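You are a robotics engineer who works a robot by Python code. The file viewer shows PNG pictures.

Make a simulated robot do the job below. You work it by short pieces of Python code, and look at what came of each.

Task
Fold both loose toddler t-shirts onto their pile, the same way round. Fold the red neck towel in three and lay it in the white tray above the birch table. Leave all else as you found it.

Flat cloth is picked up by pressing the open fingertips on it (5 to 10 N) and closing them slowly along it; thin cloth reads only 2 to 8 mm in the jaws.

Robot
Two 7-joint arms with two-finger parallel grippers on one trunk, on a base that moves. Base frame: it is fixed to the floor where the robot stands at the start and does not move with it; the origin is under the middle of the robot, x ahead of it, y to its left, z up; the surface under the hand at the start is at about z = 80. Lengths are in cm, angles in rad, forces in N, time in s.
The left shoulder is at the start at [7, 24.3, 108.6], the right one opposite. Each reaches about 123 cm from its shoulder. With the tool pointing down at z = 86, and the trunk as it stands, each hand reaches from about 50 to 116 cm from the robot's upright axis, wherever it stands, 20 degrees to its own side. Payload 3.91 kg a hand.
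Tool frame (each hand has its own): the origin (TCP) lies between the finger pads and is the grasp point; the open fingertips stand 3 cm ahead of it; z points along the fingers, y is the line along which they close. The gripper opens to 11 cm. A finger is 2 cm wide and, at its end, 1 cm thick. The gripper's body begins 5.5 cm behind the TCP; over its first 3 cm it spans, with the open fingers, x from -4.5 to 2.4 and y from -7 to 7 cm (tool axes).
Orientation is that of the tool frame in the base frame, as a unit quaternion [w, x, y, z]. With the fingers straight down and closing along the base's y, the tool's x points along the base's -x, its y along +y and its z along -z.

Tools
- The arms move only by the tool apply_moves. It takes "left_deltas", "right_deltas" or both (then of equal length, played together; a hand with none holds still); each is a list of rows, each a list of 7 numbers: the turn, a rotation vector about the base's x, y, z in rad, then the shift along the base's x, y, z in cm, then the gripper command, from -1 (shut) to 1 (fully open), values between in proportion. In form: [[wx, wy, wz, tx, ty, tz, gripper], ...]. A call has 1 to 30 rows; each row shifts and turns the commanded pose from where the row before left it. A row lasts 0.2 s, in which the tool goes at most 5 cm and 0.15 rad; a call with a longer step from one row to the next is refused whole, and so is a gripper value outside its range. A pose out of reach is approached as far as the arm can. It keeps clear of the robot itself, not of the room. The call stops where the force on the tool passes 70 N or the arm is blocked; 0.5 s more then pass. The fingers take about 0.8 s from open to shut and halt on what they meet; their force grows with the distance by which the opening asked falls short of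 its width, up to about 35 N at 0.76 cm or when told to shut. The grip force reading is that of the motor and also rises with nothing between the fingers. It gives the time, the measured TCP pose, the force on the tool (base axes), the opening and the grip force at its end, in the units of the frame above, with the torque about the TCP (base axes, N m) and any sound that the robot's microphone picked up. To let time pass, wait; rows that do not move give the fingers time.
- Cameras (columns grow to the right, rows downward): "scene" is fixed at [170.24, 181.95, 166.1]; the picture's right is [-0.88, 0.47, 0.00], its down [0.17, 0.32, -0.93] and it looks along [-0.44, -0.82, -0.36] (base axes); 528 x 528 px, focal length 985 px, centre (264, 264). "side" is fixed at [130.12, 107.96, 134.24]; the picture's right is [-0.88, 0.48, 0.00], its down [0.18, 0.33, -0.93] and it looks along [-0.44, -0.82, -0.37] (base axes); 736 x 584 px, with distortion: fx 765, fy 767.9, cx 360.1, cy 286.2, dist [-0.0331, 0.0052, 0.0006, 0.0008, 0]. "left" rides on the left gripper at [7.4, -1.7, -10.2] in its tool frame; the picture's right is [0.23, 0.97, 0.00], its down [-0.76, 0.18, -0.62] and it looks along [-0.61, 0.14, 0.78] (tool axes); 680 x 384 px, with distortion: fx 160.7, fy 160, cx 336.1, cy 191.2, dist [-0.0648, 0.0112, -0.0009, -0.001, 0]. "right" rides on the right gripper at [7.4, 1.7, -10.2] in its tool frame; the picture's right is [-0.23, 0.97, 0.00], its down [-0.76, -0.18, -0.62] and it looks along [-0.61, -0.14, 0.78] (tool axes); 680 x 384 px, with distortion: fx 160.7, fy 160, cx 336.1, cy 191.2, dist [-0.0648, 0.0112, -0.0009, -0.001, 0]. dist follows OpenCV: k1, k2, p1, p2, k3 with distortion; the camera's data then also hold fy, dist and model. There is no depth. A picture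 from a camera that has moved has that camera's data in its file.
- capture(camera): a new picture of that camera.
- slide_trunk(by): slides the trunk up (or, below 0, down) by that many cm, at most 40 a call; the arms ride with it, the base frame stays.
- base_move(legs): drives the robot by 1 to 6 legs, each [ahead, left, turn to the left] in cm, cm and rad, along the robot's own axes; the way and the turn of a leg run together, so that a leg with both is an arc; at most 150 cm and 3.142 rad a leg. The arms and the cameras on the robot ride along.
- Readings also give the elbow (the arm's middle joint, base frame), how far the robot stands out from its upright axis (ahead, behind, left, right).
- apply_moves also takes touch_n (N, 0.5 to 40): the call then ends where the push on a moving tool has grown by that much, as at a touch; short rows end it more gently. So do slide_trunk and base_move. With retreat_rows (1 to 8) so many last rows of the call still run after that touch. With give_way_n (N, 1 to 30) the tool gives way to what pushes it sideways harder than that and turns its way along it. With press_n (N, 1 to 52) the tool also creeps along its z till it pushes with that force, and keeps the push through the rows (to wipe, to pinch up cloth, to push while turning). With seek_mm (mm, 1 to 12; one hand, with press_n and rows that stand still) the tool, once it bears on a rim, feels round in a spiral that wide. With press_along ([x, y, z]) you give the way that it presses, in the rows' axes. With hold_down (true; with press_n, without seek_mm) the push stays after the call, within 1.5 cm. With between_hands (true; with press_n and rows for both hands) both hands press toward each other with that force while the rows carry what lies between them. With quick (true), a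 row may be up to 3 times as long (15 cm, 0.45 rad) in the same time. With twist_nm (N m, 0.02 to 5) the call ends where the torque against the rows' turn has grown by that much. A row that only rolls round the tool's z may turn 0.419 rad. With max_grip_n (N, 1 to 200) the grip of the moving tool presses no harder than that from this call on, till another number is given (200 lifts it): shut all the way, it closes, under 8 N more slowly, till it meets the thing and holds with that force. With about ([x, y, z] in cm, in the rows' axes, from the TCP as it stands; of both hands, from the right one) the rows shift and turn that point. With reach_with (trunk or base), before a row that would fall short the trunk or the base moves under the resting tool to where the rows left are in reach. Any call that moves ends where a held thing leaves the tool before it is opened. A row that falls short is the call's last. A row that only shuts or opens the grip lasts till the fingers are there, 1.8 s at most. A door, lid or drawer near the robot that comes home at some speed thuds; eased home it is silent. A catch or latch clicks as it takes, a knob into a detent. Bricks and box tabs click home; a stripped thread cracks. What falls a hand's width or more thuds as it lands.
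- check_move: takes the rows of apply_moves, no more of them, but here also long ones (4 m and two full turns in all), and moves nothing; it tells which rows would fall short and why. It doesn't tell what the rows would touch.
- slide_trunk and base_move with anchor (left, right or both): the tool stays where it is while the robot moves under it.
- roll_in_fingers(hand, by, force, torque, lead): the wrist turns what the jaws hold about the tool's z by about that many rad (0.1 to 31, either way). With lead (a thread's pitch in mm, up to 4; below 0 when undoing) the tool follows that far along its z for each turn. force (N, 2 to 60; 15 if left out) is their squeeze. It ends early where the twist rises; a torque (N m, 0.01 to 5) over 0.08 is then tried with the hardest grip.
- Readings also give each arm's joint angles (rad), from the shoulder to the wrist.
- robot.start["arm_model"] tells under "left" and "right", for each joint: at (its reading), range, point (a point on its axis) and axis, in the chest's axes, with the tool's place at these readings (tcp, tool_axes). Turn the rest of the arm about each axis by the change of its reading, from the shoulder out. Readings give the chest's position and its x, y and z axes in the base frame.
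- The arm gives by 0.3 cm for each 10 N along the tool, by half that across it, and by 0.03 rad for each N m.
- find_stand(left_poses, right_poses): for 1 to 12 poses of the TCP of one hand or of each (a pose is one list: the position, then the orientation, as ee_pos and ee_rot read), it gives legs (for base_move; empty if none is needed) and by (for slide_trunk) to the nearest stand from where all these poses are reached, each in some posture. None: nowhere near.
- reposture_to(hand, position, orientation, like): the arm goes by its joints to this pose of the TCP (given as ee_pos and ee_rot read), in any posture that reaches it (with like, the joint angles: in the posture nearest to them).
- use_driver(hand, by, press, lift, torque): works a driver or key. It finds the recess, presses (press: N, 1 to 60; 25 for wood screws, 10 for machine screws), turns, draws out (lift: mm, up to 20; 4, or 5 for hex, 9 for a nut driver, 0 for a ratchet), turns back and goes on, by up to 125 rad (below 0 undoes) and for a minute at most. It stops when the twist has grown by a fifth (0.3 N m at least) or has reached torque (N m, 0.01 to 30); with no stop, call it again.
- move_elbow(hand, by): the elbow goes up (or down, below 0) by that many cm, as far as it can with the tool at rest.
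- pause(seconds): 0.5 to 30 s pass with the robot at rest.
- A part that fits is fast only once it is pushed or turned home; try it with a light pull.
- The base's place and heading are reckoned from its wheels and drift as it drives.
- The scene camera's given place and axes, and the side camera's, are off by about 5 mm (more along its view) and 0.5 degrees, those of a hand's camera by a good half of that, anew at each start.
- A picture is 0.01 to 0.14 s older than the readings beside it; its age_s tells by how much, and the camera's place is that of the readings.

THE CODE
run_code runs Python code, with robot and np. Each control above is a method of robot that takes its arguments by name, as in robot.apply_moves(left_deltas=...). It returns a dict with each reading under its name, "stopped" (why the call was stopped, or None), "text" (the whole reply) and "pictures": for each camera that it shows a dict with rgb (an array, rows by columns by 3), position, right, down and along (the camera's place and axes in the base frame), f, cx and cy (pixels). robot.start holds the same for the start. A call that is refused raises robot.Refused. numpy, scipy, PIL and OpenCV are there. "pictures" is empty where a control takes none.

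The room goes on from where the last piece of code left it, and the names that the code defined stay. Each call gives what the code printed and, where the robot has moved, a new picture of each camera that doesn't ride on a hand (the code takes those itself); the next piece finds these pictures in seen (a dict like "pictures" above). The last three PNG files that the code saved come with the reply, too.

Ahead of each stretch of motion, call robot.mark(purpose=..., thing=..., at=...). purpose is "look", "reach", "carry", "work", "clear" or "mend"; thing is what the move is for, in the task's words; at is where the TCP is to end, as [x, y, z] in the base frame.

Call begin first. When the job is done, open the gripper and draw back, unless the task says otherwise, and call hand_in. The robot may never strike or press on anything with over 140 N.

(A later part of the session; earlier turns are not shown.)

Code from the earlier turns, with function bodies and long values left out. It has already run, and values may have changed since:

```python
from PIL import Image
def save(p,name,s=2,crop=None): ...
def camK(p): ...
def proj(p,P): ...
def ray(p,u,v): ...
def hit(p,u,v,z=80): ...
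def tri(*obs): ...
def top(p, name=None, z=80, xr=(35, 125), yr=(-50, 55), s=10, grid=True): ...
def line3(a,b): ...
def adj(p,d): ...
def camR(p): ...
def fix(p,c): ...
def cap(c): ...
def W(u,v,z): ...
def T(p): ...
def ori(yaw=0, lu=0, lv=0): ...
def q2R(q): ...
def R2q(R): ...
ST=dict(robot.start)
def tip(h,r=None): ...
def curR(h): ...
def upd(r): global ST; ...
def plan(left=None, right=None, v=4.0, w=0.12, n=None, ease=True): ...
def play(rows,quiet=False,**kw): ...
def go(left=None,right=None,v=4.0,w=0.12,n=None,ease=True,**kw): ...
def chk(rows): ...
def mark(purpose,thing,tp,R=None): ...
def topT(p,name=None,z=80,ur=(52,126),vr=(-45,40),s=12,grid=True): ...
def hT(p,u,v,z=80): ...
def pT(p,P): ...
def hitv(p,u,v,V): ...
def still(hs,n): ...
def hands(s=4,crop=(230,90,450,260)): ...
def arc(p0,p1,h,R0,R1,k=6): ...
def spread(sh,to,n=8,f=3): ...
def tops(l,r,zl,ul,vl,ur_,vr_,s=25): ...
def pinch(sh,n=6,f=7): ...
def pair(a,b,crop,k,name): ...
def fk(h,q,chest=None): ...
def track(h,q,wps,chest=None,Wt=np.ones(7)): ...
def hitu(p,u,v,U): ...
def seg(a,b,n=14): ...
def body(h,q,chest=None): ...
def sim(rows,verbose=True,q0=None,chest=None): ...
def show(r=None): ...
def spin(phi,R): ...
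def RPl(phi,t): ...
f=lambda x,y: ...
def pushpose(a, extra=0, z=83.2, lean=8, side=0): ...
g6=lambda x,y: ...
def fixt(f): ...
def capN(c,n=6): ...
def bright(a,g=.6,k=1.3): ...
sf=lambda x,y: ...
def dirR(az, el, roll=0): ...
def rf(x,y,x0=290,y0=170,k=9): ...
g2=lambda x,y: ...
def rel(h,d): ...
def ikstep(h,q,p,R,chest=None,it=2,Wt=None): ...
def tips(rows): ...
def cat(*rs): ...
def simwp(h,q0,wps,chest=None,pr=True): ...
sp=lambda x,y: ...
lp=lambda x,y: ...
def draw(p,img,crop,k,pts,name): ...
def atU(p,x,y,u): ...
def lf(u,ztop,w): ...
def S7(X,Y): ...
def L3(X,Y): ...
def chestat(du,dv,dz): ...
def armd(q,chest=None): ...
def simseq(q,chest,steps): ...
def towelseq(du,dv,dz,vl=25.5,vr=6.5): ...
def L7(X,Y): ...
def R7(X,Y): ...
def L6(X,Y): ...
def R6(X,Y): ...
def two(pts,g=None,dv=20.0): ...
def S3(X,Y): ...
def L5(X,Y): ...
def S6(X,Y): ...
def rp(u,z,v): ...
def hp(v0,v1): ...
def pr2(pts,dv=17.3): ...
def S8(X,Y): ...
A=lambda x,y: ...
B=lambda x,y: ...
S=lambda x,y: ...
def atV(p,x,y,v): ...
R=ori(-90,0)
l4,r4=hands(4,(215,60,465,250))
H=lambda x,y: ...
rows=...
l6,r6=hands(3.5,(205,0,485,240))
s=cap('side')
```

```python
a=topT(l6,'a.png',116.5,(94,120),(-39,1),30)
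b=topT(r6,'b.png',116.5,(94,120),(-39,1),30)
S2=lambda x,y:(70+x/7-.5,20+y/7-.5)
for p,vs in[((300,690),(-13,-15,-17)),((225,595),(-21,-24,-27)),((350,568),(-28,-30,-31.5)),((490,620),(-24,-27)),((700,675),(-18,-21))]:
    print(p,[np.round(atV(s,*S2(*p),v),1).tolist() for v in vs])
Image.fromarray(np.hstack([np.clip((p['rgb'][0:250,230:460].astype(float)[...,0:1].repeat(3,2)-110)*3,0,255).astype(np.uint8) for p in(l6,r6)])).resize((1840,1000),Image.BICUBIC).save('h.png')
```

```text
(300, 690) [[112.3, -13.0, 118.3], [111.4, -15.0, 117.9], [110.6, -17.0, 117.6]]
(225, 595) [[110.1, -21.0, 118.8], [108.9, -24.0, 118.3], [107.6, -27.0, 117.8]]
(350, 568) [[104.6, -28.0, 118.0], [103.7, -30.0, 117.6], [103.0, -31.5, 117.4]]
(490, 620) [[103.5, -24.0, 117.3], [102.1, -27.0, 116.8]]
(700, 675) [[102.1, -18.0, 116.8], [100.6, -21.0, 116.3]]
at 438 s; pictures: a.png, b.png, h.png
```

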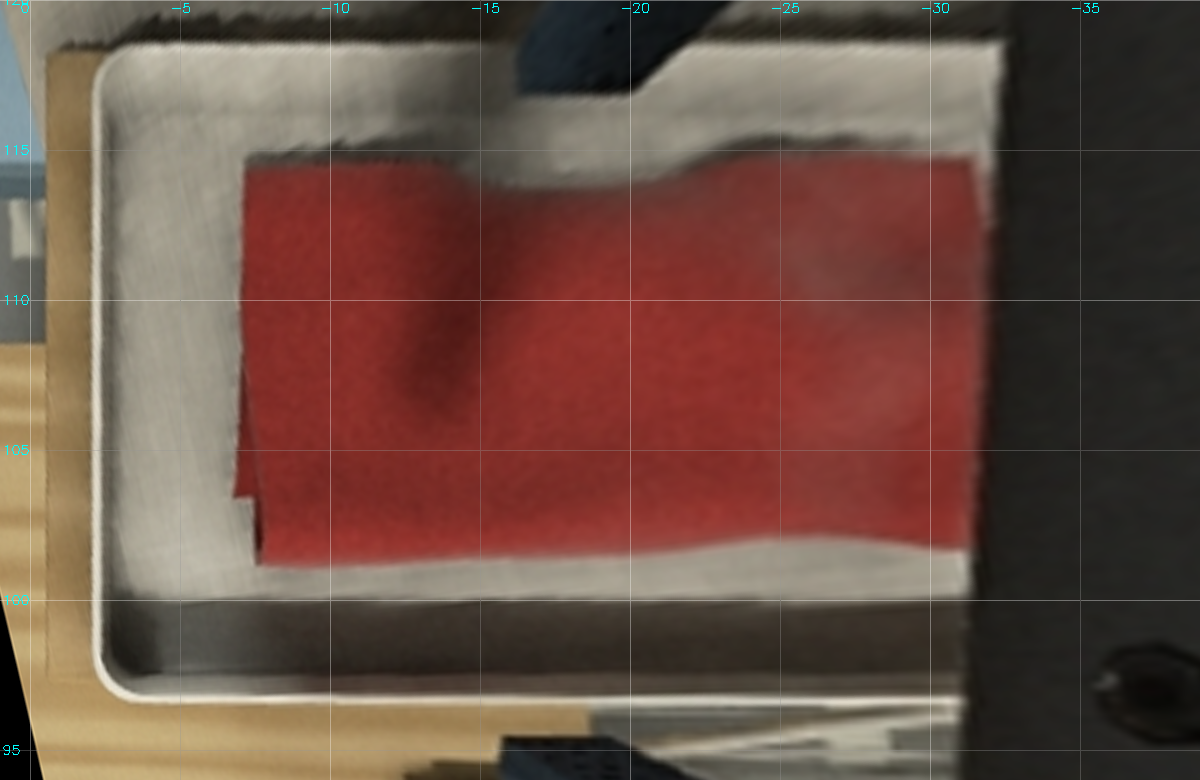

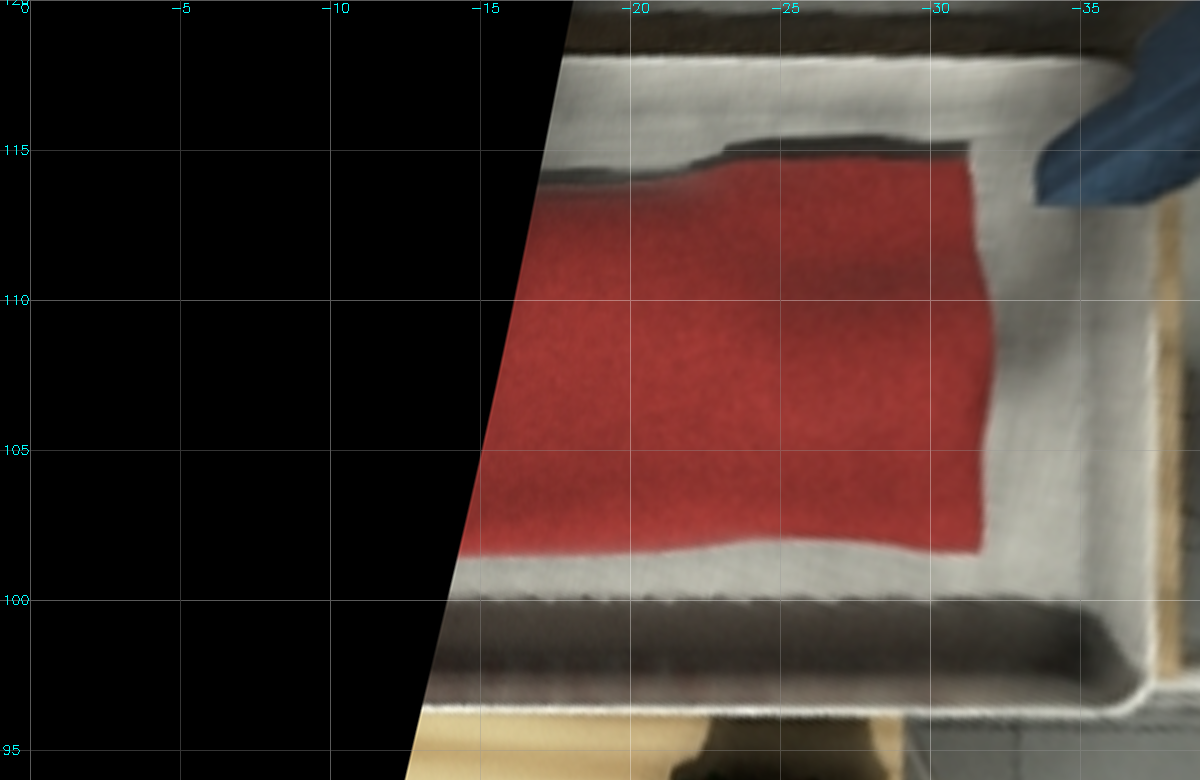

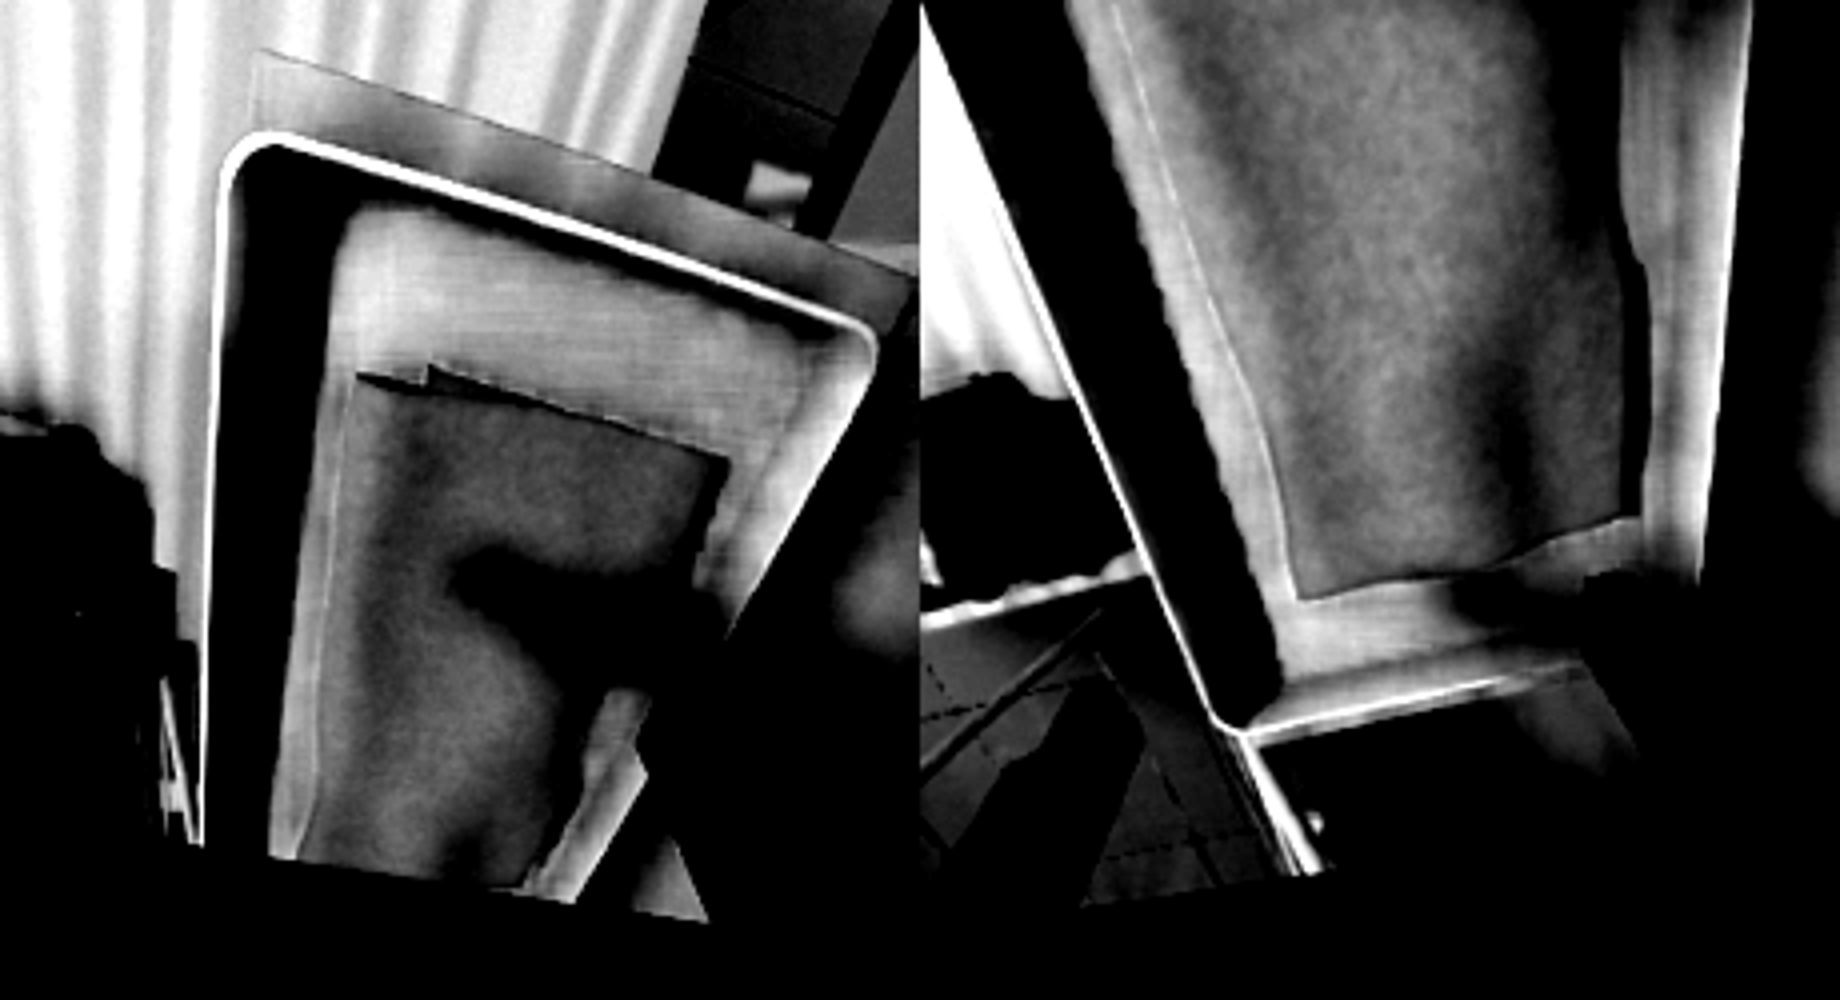

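```python
mark('clear','red neck towel',(86,-10,129),ori(-90,-5))
rows=plan(left=[((86,1,129),ori(-90,-5),11)],right=[((86,-20,129),ori(-90,-5),11)],v=4)
q=sim(rows)
r=play(rows)
print([k for k in ST if 'lean' in k])
l7,r7=hands(1.45,(0,0,680,384))
s=cap('side')
s0=robot.start['pictures']['side']
Image.fromarray(np.hstack([s0['rgb'],s['rgb']])).save('cmp.png')
save(s,'s.png',8,(230,200,390,330))
```

```text
7 rows; tight: {'arms': (3.12, 0, 'wrist/cam')}
    left elbow [ 75.49  50.21 157.25] [ 1.8   0.52 -1.76  1.82  1.65 -1.44 -0.07]
    right elbow [ 45.29 -52.31 157.02] [ 1.85  0.75 -1.84  1.79 -1.46  1.39 -0.78]
t 441.0 stopped None
  left tip [ 86.     1.08 129.08] w 10.98 ff 0.0 F [-0.02 -0.1  -0.1 ] elb [ 74.7   50.68 157.1 ] q [ 1.8   0.52 -1.76  1.81  1.65 -1.44 -0.07]
  right tip [ 85.96 -19.89 129.  ] w 10.98 ff 0.1 F [-0.07 -0.29  0.1 ] elb [ 44.67 -51.54 157.4 ] q [ 1.85  0.75 -1.85  1.78 -1.45  1.38 -0.79]
[]
at 441 s; pictures: scene, side, h.png, cmp.png, s.png
```

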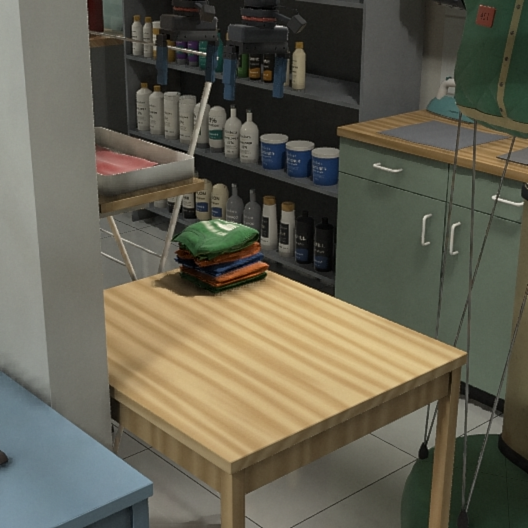

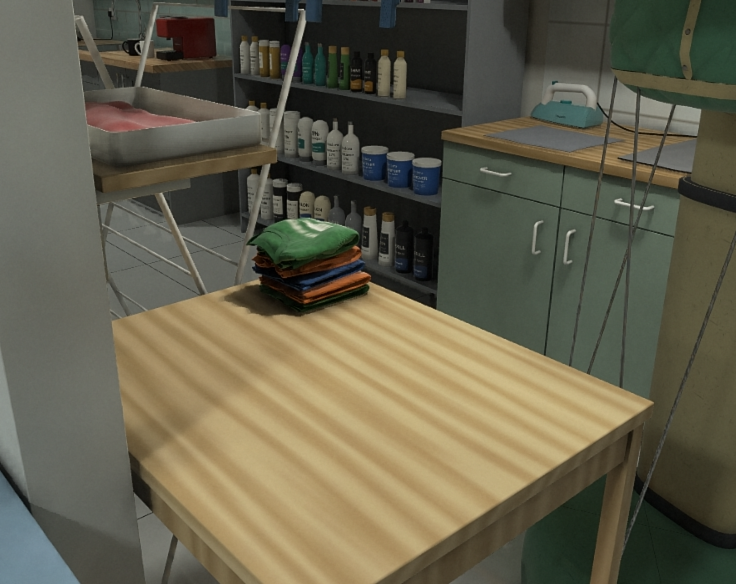

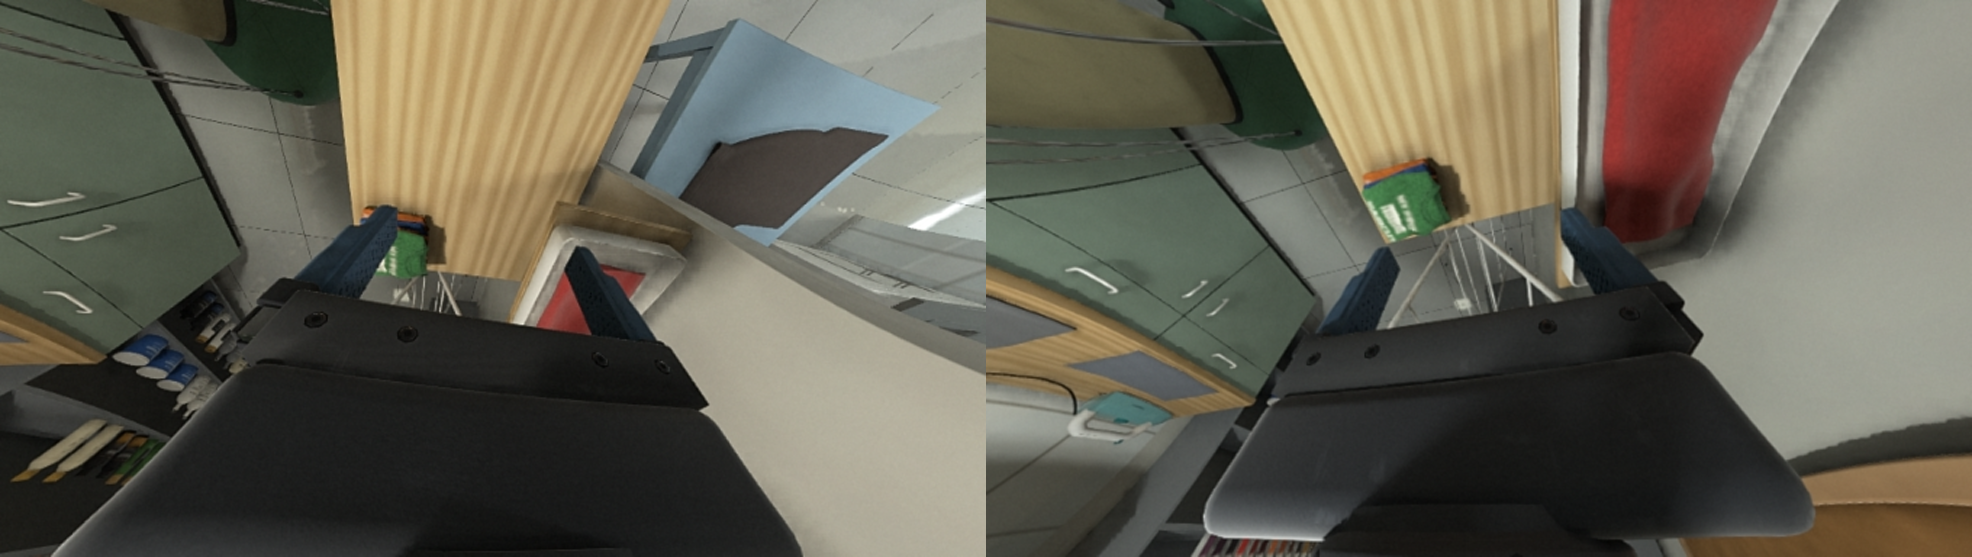

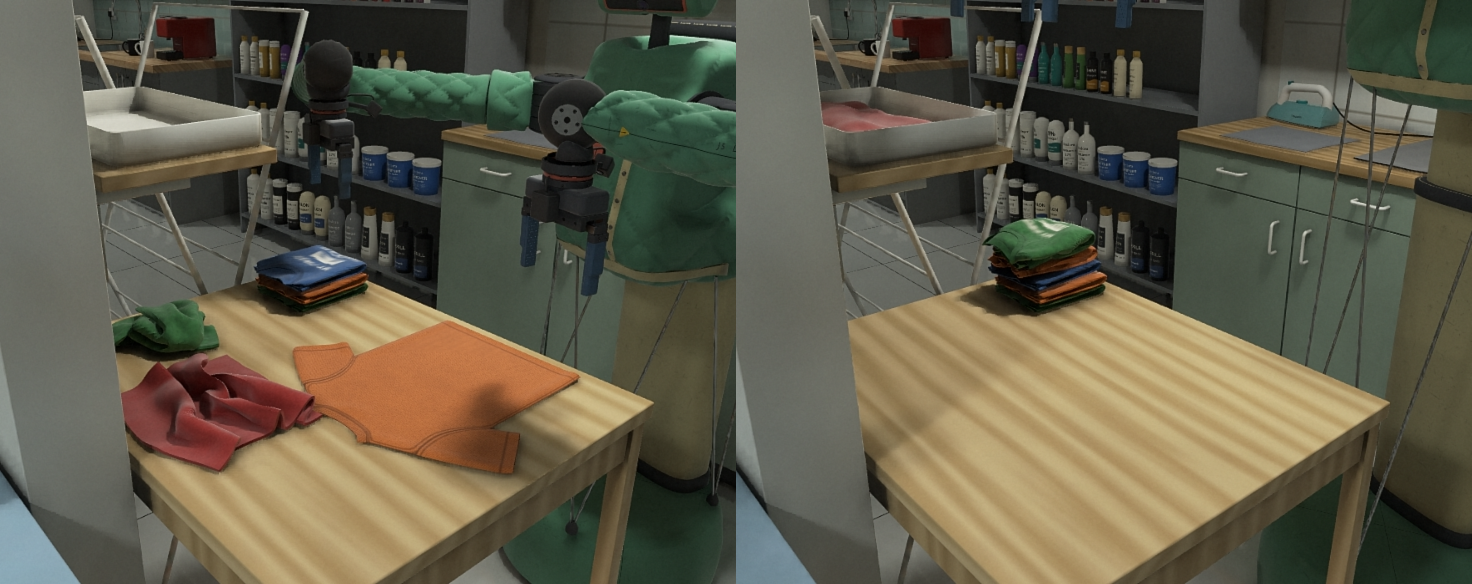

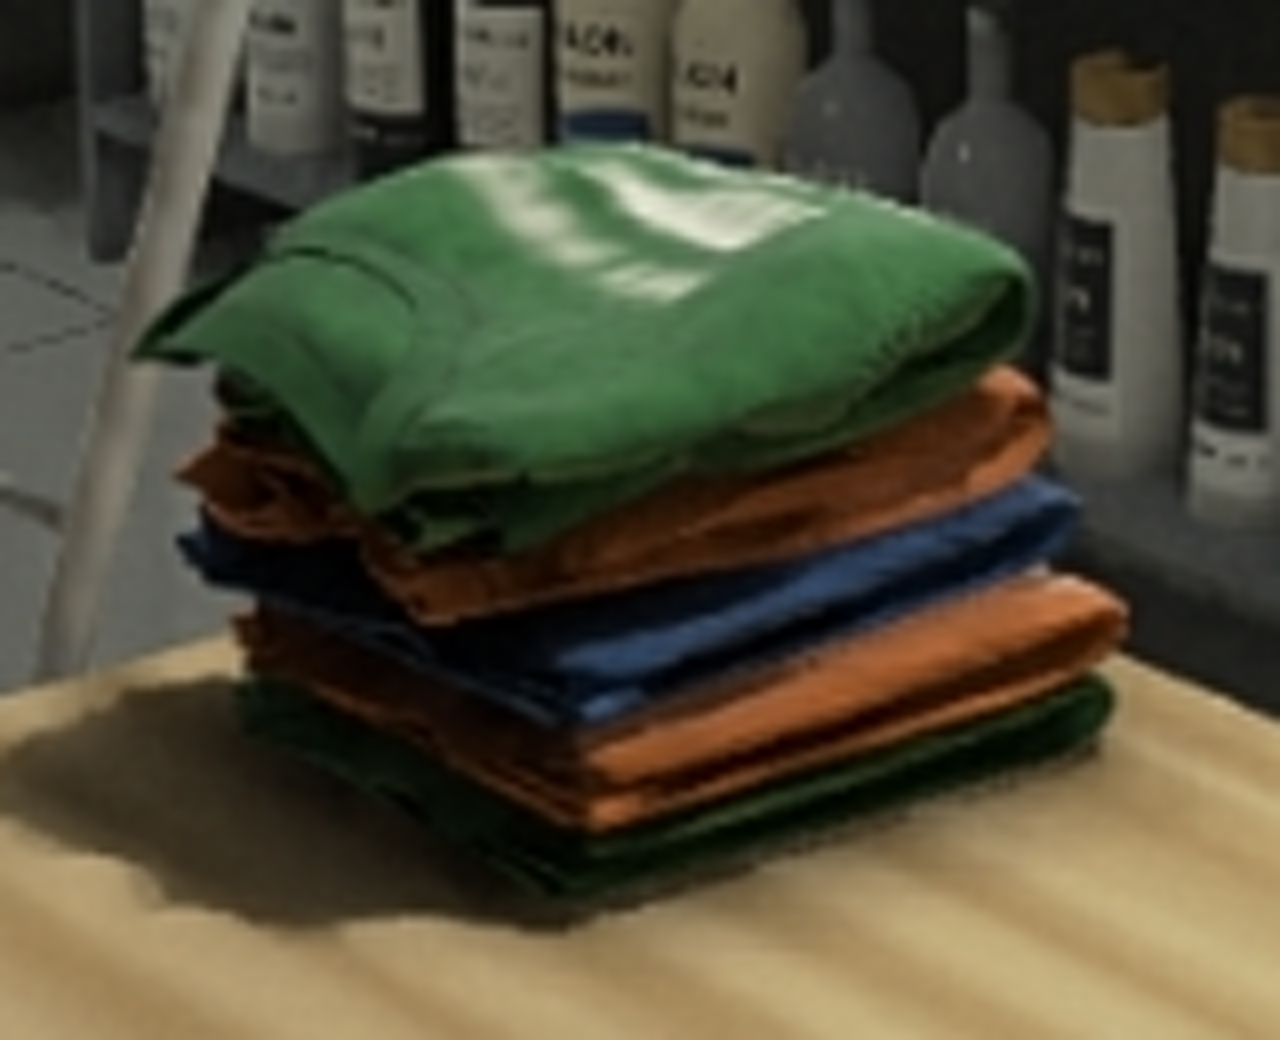

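Request:
hand_in()

```text
Handed in.
```

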